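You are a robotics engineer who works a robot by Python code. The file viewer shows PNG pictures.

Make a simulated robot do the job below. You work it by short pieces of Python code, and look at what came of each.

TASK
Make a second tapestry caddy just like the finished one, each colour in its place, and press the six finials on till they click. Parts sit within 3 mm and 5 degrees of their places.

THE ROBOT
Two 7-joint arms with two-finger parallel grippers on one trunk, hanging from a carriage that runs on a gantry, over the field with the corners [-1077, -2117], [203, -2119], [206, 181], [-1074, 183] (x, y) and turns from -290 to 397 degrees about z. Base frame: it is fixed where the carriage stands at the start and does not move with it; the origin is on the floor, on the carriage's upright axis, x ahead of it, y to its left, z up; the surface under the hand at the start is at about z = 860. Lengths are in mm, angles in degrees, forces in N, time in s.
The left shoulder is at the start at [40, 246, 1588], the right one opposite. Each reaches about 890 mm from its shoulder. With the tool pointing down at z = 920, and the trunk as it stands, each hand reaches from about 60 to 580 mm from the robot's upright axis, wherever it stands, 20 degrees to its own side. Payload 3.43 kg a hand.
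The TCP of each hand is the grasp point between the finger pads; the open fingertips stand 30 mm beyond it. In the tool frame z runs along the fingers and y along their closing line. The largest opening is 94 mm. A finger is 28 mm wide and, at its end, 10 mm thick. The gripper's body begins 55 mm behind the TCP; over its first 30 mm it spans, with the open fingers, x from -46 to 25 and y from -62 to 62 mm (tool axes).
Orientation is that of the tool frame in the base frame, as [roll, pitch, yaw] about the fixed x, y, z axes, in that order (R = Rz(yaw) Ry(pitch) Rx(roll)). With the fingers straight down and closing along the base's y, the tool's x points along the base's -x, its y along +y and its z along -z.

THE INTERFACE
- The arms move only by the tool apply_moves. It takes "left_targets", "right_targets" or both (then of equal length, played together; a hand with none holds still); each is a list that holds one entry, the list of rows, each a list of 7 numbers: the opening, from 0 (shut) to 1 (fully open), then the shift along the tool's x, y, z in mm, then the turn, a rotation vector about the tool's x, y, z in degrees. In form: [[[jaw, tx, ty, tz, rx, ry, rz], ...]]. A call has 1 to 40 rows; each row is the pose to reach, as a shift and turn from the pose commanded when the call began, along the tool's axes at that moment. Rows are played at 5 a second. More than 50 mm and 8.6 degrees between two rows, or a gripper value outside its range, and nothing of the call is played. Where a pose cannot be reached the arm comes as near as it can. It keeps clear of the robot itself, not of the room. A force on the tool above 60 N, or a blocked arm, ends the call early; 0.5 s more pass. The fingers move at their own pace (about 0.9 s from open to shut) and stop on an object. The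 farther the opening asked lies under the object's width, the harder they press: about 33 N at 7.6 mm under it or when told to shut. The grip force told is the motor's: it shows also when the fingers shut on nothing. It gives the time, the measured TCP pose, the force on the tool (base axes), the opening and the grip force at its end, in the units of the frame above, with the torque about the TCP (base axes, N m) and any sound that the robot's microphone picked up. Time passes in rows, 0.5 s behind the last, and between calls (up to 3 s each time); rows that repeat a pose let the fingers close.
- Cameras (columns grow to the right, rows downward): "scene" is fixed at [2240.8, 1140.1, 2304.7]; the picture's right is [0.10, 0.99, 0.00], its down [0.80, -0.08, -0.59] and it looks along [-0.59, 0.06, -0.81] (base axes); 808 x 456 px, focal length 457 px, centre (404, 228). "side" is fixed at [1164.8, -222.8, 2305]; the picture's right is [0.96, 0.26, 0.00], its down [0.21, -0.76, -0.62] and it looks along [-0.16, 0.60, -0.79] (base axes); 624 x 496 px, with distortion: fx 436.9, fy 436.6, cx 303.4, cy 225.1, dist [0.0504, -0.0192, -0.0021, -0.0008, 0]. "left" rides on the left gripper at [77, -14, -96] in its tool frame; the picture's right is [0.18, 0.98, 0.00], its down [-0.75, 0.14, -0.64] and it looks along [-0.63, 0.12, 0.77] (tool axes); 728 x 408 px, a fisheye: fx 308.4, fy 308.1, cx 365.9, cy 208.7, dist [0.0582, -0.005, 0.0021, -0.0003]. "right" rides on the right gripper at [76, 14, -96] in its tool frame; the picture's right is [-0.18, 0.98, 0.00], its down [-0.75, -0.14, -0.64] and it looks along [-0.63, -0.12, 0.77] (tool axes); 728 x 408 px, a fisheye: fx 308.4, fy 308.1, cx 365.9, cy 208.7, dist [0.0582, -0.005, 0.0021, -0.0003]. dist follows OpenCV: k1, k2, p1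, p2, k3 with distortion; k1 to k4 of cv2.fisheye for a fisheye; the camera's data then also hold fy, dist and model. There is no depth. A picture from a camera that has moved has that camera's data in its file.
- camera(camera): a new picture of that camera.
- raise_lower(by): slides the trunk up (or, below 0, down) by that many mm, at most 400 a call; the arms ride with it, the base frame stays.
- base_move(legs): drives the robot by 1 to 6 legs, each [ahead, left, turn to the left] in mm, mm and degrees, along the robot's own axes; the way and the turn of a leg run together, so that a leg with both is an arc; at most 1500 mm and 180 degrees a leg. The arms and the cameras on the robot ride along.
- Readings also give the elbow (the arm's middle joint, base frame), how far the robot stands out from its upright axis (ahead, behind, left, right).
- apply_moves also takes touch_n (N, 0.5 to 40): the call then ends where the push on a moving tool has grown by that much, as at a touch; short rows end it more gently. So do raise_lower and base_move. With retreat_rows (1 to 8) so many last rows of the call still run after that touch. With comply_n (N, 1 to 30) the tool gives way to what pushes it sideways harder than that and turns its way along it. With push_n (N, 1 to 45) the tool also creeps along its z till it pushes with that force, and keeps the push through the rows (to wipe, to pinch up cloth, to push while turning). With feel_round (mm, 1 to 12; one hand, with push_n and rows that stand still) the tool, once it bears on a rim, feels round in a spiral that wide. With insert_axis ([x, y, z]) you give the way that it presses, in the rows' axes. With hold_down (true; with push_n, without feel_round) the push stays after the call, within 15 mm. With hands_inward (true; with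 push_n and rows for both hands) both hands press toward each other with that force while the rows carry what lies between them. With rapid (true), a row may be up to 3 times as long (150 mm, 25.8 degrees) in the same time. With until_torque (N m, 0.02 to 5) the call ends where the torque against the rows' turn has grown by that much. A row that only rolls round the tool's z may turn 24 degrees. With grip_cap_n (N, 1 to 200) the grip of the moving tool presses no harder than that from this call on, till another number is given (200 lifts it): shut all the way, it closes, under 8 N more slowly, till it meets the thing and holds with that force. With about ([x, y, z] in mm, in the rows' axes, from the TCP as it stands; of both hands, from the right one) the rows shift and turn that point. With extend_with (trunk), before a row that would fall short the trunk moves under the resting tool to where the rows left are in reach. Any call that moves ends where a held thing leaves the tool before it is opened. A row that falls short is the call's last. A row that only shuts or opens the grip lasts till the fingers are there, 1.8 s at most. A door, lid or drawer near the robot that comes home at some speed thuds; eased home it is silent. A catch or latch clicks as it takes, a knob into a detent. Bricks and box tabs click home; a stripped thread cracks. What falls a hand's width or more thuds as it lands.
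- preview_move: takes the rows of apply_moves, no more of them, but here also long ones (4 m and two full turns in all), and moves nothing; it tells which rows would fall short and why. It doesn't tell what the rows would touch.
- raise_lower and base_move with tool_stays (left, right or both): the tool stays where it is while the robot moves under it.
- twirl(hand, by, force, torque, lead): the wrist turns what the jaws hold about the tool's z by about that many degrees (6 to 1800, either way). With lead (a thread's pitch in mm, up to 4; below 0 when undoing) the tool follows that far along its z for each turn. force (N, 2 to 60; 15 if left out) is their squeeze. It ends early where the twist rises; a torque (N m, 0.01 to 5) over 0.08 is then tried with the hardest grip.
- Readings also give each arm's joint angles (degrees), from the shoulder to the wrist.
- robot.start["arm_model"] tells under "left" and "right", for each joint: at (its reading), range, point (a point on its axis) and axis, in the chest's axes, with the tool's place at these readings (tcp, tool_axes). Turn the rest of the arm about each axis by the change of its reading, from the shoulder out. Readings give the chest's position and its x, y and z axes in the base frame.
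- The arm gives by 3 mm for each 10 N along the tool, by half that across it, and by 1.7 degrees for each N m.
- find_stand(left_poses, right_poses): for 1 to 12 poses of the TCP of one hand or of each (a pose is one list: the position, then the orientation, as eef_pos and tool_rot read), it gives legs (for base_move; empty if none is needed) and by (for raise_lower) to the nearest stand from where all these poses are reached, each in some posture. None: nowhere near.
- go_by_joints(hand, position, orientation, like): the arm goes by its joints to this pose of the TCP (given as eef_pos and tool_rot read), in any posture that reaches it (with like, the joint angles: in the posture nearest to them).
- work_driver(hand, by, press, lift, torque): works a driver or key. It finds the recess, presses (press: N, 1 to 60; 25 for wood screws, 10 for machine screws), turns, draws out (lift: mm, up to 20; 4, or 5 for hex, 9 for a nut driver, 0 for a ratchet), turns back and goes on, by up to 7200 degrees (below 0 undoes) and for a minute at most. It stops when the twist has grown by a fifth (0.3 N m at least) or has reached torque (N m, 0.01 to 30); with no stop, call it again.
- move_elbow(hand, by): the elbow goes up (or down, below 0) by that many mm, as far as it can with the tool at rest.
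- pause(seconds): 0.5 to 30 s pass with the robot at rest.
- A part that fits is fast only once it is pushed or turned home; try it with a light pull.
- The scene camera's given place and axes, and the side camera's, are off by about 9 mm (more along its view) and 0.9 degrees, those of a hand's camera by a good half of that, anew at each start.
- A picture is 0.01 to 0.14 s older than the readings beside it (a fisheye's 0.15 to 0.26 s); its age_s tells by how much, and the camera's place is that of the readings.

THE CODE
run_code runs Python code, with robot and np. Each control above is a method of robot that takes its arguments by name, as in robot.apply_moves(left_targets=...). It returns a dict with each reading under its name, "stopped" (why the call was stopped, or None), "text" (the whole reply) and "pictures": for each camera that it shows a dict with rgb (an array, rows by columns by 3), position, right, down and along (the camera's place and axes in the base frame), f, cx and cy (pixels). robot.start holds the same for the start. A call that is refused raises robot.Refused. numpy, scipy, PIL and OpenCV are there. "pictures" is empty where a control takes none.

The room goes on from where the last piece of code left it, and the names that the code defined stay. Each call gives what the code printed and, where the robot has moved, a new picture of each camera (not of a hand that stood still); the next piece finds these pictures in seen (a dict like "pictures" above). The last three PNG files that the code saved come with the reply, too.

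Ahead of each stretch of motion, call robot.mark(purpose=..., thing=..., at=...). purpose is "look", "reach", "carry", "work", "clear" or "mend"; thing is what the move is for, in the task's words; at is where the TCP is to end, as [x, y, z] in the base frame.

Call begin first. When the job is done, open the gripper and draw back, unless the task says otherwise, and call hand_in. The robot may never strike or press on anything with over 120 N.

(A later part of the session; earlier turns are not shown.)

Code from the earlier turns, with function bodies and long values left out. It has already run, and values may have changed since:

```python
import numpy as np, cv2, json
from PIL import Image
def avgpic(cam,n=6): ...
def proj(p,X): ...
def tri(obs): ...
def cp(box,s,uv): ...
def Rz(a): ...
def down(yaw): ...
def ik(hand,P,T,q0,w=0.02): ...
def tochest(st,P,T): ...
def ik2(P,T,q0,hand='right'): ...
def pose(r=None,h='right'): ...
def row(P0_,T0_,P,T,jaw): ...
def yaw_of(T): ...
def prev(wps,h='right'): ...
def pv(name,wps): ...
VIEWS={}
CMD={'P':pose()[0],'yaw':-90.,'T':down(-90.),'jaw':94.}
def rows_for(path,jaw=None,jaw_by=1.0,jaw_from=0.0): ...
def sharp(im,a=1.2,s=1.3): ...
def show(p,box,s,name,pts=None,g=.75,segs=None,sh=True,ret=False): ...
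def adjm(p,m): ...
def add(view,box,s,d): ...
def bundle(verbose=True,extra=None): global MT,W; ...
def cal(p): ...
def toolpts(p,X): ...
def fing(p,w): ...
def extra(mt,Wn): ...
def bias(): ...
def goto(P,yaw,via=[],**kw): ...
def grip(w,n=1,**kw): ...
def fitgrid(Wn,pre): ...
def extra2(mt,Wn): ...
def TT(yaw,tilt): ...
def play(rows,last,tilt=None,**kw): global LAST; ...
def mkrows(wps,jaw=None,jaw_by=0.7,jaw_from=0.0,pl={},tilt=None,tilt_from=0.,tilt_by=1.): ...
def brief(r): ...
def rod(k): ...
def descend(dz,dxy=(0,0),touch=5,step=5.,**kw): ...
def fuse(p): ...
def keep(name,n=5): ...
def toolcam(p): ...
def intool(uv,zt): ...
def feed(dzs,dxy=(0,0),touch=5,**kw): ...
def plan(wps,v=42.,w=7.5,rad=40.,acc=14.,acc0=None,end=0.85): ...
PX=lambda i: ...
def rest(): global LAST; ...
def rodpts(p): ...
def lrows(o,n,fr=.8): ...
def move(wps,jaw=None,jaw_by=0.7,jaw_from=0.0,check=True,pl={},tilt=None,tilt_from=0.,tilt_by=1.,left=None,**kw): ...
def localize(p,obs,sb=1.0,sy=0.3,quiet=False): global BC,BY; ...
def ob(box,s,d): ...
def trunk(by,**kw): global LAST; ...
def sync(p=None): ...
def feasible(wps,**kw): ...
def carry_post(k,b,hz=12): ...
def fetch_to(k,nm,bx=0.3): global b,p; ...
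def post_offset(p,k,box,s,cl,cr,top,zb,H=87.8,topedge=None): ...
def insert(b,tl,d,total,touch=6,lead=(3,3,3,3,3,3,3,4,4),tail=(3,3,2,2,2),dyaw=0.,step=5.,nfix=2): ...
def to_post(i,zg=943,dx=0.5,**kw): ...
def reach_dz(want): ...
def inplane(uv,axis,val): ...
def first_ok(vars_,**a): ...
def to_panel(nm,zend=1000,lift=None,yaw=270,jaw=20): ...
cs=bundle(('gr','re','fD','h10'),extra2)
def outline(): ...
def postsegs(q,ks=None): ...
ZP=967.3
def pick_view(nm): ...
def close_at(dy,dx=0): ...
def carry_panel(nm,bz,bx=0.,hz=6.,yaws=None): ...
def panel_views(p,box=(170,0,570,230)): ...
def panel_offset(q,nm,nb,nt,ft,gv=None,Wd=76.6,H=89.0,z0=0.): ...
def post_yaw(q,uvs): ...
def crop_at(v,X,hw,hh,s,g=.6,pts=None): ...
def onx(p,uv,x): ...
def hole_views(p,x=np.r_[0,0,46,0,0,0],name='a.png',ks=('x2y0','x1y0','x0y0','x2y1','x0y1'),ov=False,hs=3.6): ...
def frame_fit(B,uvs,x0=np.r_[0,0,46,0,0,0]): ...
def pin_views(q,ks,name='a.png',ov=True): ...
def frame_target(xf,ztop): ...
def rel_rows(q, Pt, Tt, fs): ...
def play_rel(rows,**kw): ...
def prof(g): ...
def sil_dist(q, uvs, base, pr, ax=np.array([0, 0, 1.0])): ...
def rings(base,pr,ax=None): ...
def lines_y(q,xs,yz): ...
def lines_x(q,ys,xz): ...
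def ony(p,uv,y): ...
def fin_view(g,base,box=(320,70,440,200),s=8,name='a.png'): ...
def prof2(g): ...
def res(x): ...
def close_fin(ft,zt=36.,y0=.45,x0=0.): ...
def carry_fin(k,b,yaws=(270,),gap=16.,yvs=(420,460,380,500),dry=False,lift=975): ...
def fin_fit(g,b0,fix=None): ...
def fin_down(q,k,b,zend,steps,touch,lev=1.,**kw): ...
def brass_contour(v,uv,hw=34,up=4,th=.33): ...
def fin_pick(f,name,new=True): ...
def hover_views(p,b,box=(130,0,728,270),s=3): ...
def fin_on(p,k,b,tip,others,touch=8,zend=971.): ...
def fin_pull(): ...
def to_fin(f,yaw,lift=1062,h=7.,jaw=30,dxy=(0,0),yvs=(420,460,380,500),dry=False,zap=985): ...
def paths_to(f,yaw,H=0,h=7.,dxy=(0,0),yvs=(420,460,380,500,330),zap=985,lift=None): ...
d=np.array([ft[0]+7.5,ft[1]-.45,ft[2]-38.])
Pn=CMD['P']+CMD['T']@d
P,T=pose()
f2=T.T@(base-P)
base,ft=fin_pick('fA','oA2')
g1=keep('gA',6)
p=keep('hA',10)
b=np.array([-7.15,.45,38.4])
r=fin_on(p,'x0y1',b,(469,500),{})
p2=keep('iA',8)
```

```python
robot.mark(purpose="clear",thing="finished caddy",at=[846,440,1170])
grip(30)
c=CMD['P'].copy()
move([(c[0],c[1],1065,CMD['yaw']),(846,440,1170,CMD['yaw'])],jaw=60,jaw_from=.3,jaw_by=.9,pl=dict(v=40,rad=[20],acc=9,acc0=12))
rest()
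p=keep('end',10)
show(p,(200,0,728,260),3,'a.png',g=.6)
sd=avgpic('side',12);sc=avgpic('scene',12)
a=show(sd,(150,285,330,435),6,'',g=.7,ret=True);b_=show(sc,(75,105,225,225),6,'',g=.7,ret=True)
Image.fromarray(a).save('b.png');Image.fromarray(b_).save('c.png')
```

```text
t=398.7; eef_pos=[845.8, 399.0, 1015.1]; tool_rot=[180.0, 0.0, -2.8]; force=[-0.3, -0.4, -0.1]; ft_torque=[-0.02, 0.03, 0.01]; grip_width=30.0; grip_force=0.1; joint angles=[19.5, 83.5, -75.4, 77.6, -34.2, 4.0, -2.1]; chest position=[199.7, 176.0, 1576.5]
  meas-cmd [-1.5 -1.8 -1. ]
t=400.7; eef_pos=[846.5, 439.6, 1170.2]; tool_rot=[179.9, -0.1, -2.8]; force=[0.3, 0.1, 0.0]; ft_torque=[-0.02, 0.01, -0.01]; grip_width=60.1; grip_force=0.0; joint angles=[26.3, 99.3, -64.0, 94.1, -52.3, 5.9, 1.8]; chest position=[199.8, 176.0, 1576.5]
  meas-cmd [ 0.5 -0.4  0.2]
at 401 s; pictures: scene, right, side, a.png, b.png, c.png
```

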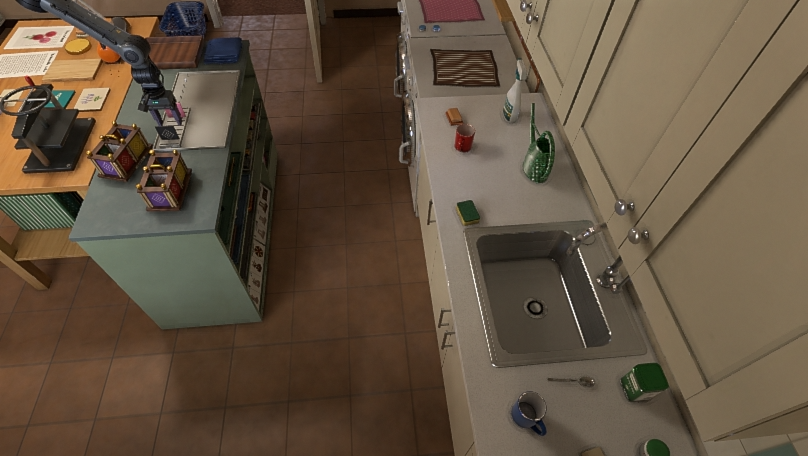

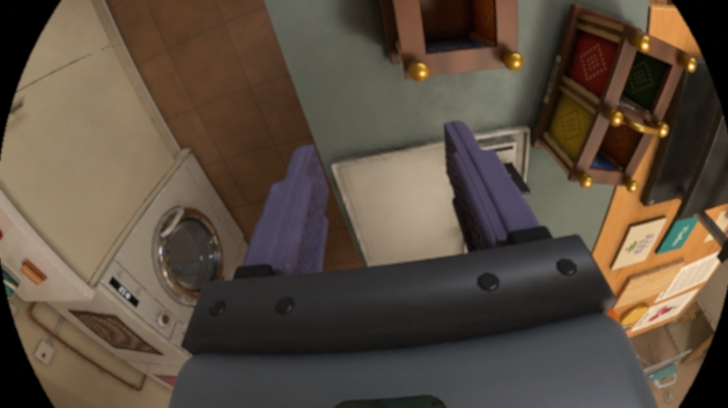

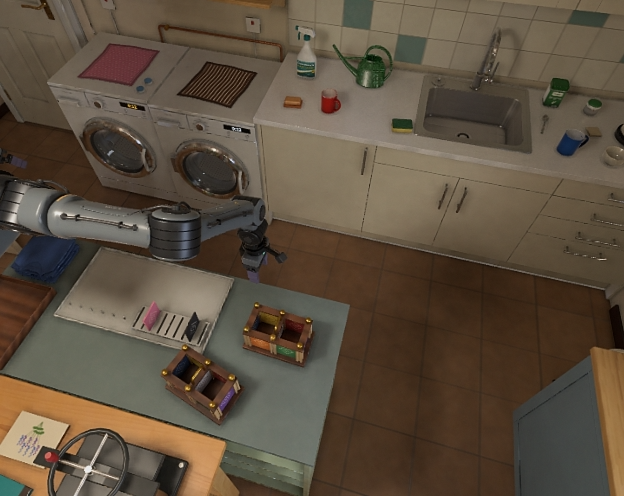

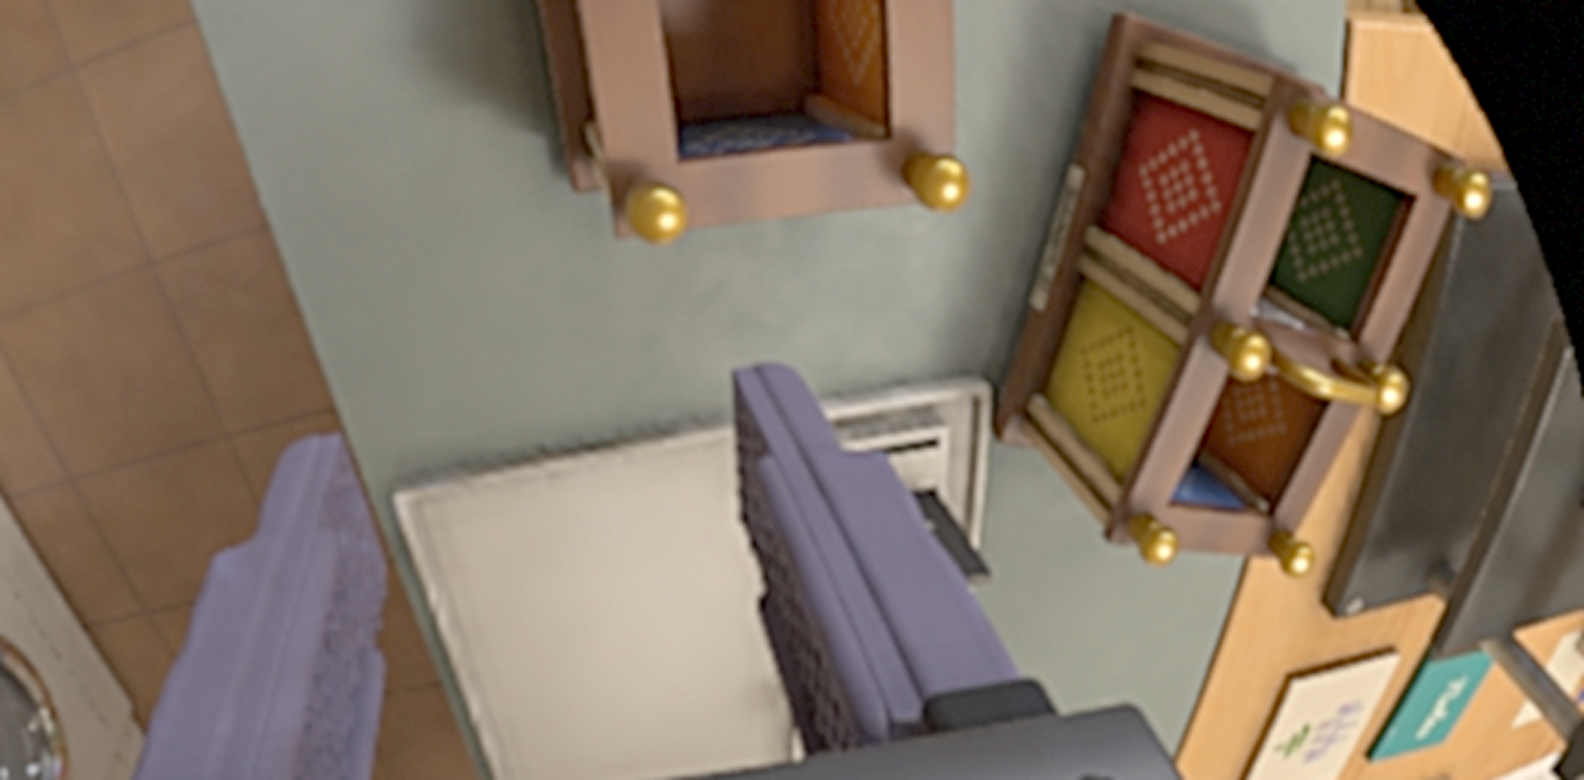

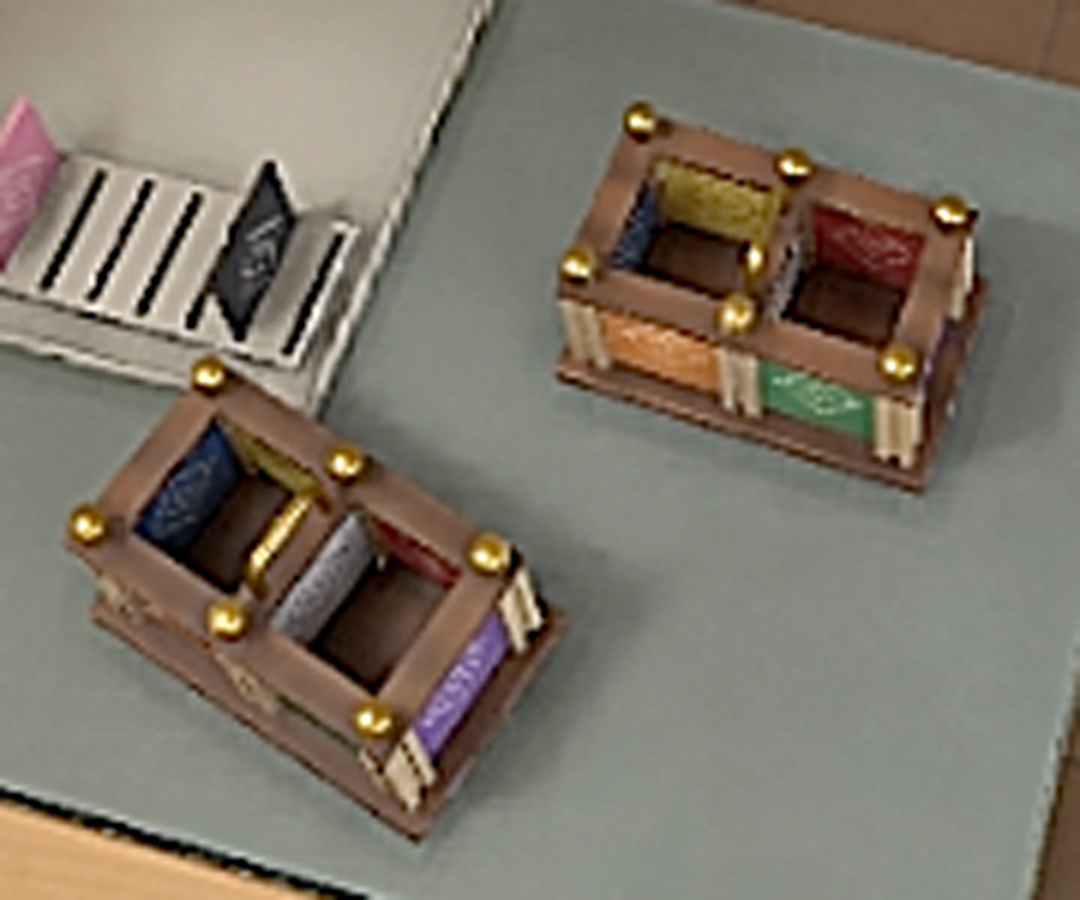

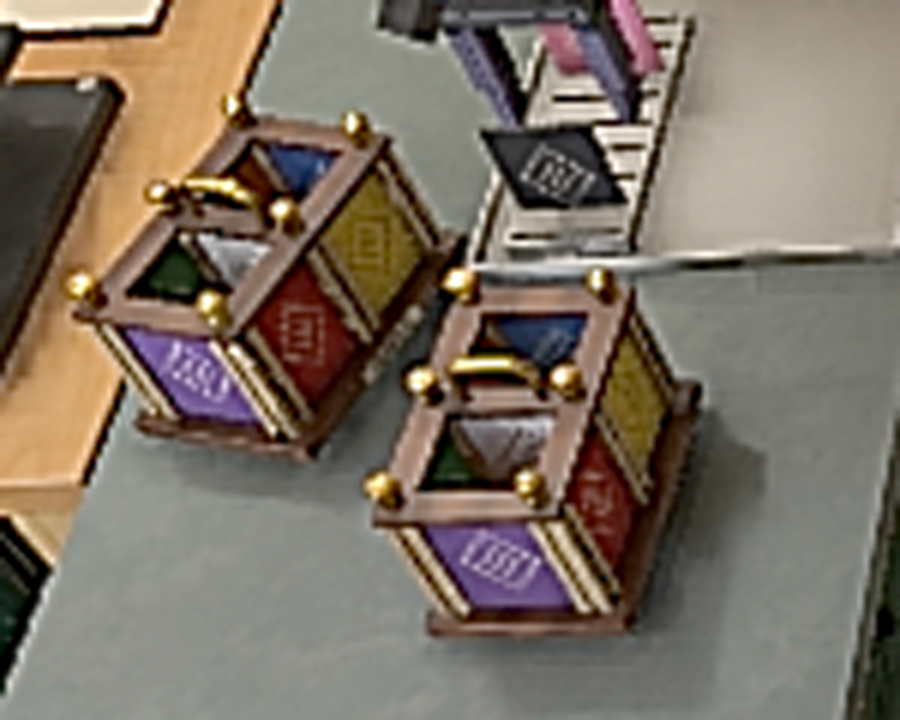

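```python
ims=[]
for k in ['pp','pp2','pp3','py2']:
    v=VIEWS[k];q=cal(v);u=proj(q,np.r_[rod('x1y1'),ZP])[0];print(k,u.round())
    x0=int(np.clip(u[0]-28,0,672));y0=int(np.clip(u[1]-28,0,352))
    ims.append(np.vstack([show(v,(x0,y0,x0+56,y0+56),8,'',g=.55,ret=True),show(v,(x0,y0,x0+56,y0+56),8,'',g=.55,ret=True,segs=postsegs(v,['x1y1']))]))
Image.fromarray(np.hstack(ims)).save('a.png')
print(cs.keys())
SD={'new':[(641,121),(793,165),(951,213),(577,267),(736,315),(899,365)],'sample':[(209,376),(345,463),(488,554),(88,524),(228,619),(374,719)]}
SC={'new':[(600,283),(565,378),(529,484),(459,284),(421,380),(381,486)],'sample':[(355,126),(286,211),(211,305),(234,106),(160,194),(82,286)]}
for kS,kD in (('S','D'),('D','S')):
    if abs(cs[kS]['position'][0]-2240)<60:
        for n in SD:
            R=[tri([(cs[kD],cp((150,285),6,a)),(cs[kS],cp((75,105),6,b_))]) for a,b_ in zip(SD[n],SC[n])]
            print(n,np.round([r[0] for r in R],1).tolist(),np.round([max(r[1]) for r in R],1))
```

```text
pp [506. 149.]
pp2 [511. 156.]
pp3 [568. 238.]
py2 [366.  92.]
dict_keys(['S', 'D', 'L', 'R', 'L1', 'drive', 'h5', 'g5', 'c1', 'c2', 'c3b', 'i3', 'hg'])
new [[841.5, 399.3, 990.0], [930.8, 395.0, 992.3], [1021.4, 390.6, 991.6], [837.0, 308.4, 990.7], [926.8, 304.6, 992.4], [1017.0, 300.8, 992.0]] [0.2 0.1 0.  0.1 0.1 0.1]
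sample [[673.5, 202.9, 989.8], [759.2, 178.6, 990.7], [846.4, 153.9, 991.0], [648.9, 116.7, 991.3], [736.0, 91.7, 991.1], [822.8, 66.7, 991.2]] [0.  0.3 0.1 0.1 0.  0.1]
at 401 s; pictures: a.png
```

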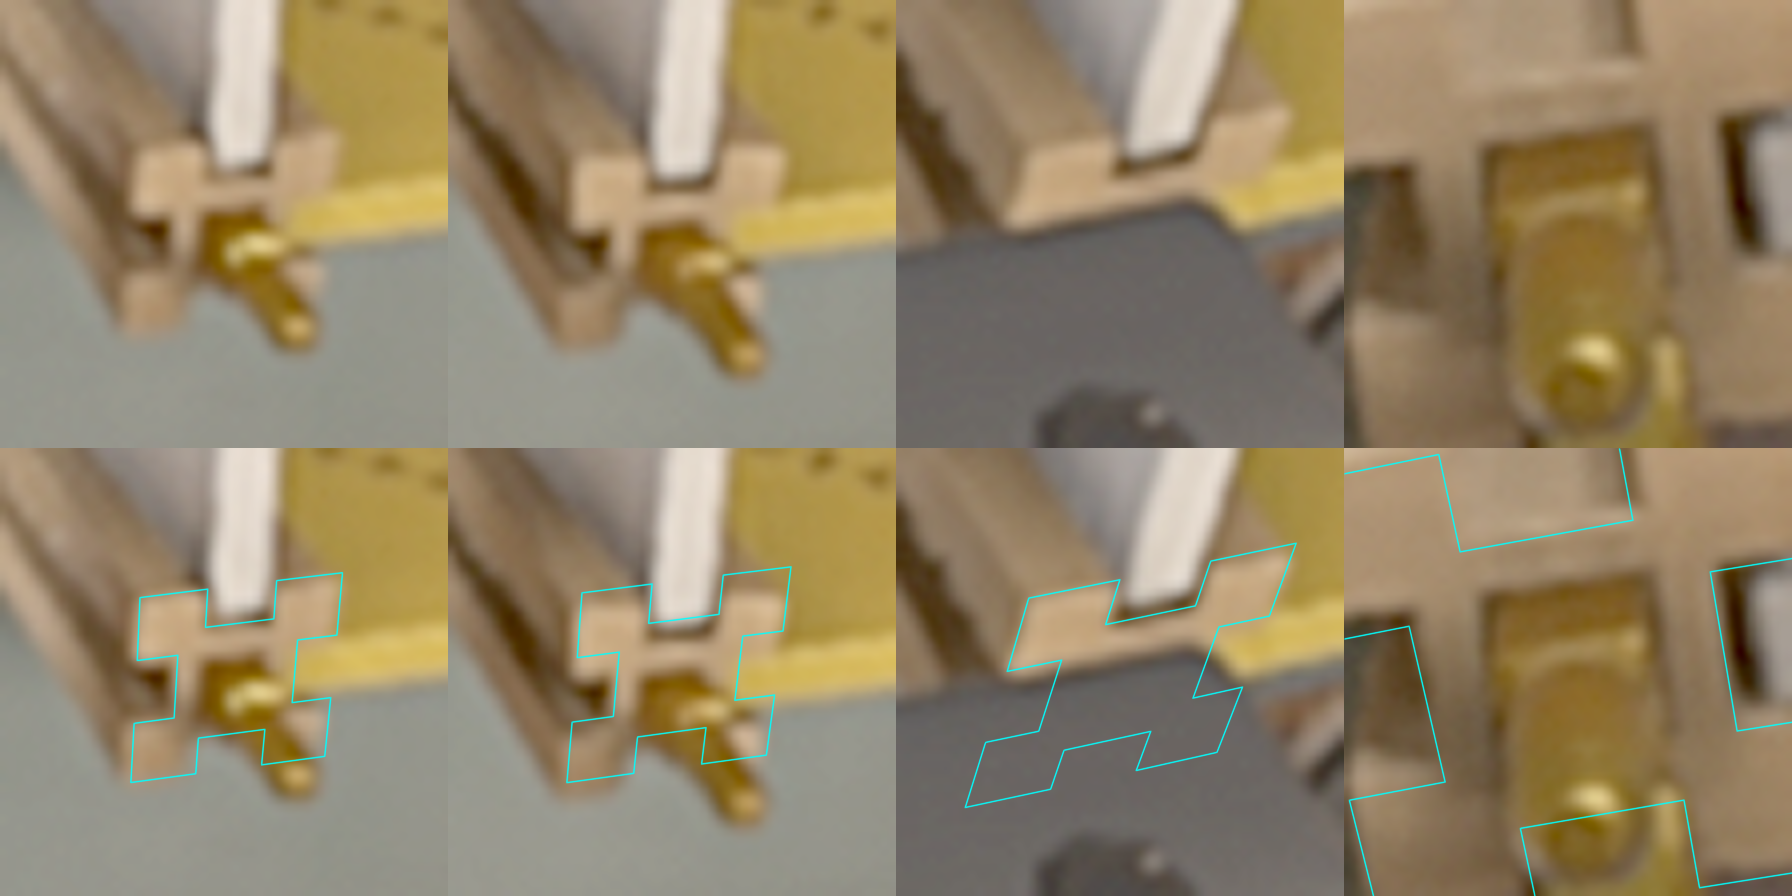

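Request:
hand_in()

```text
Handed in.
```

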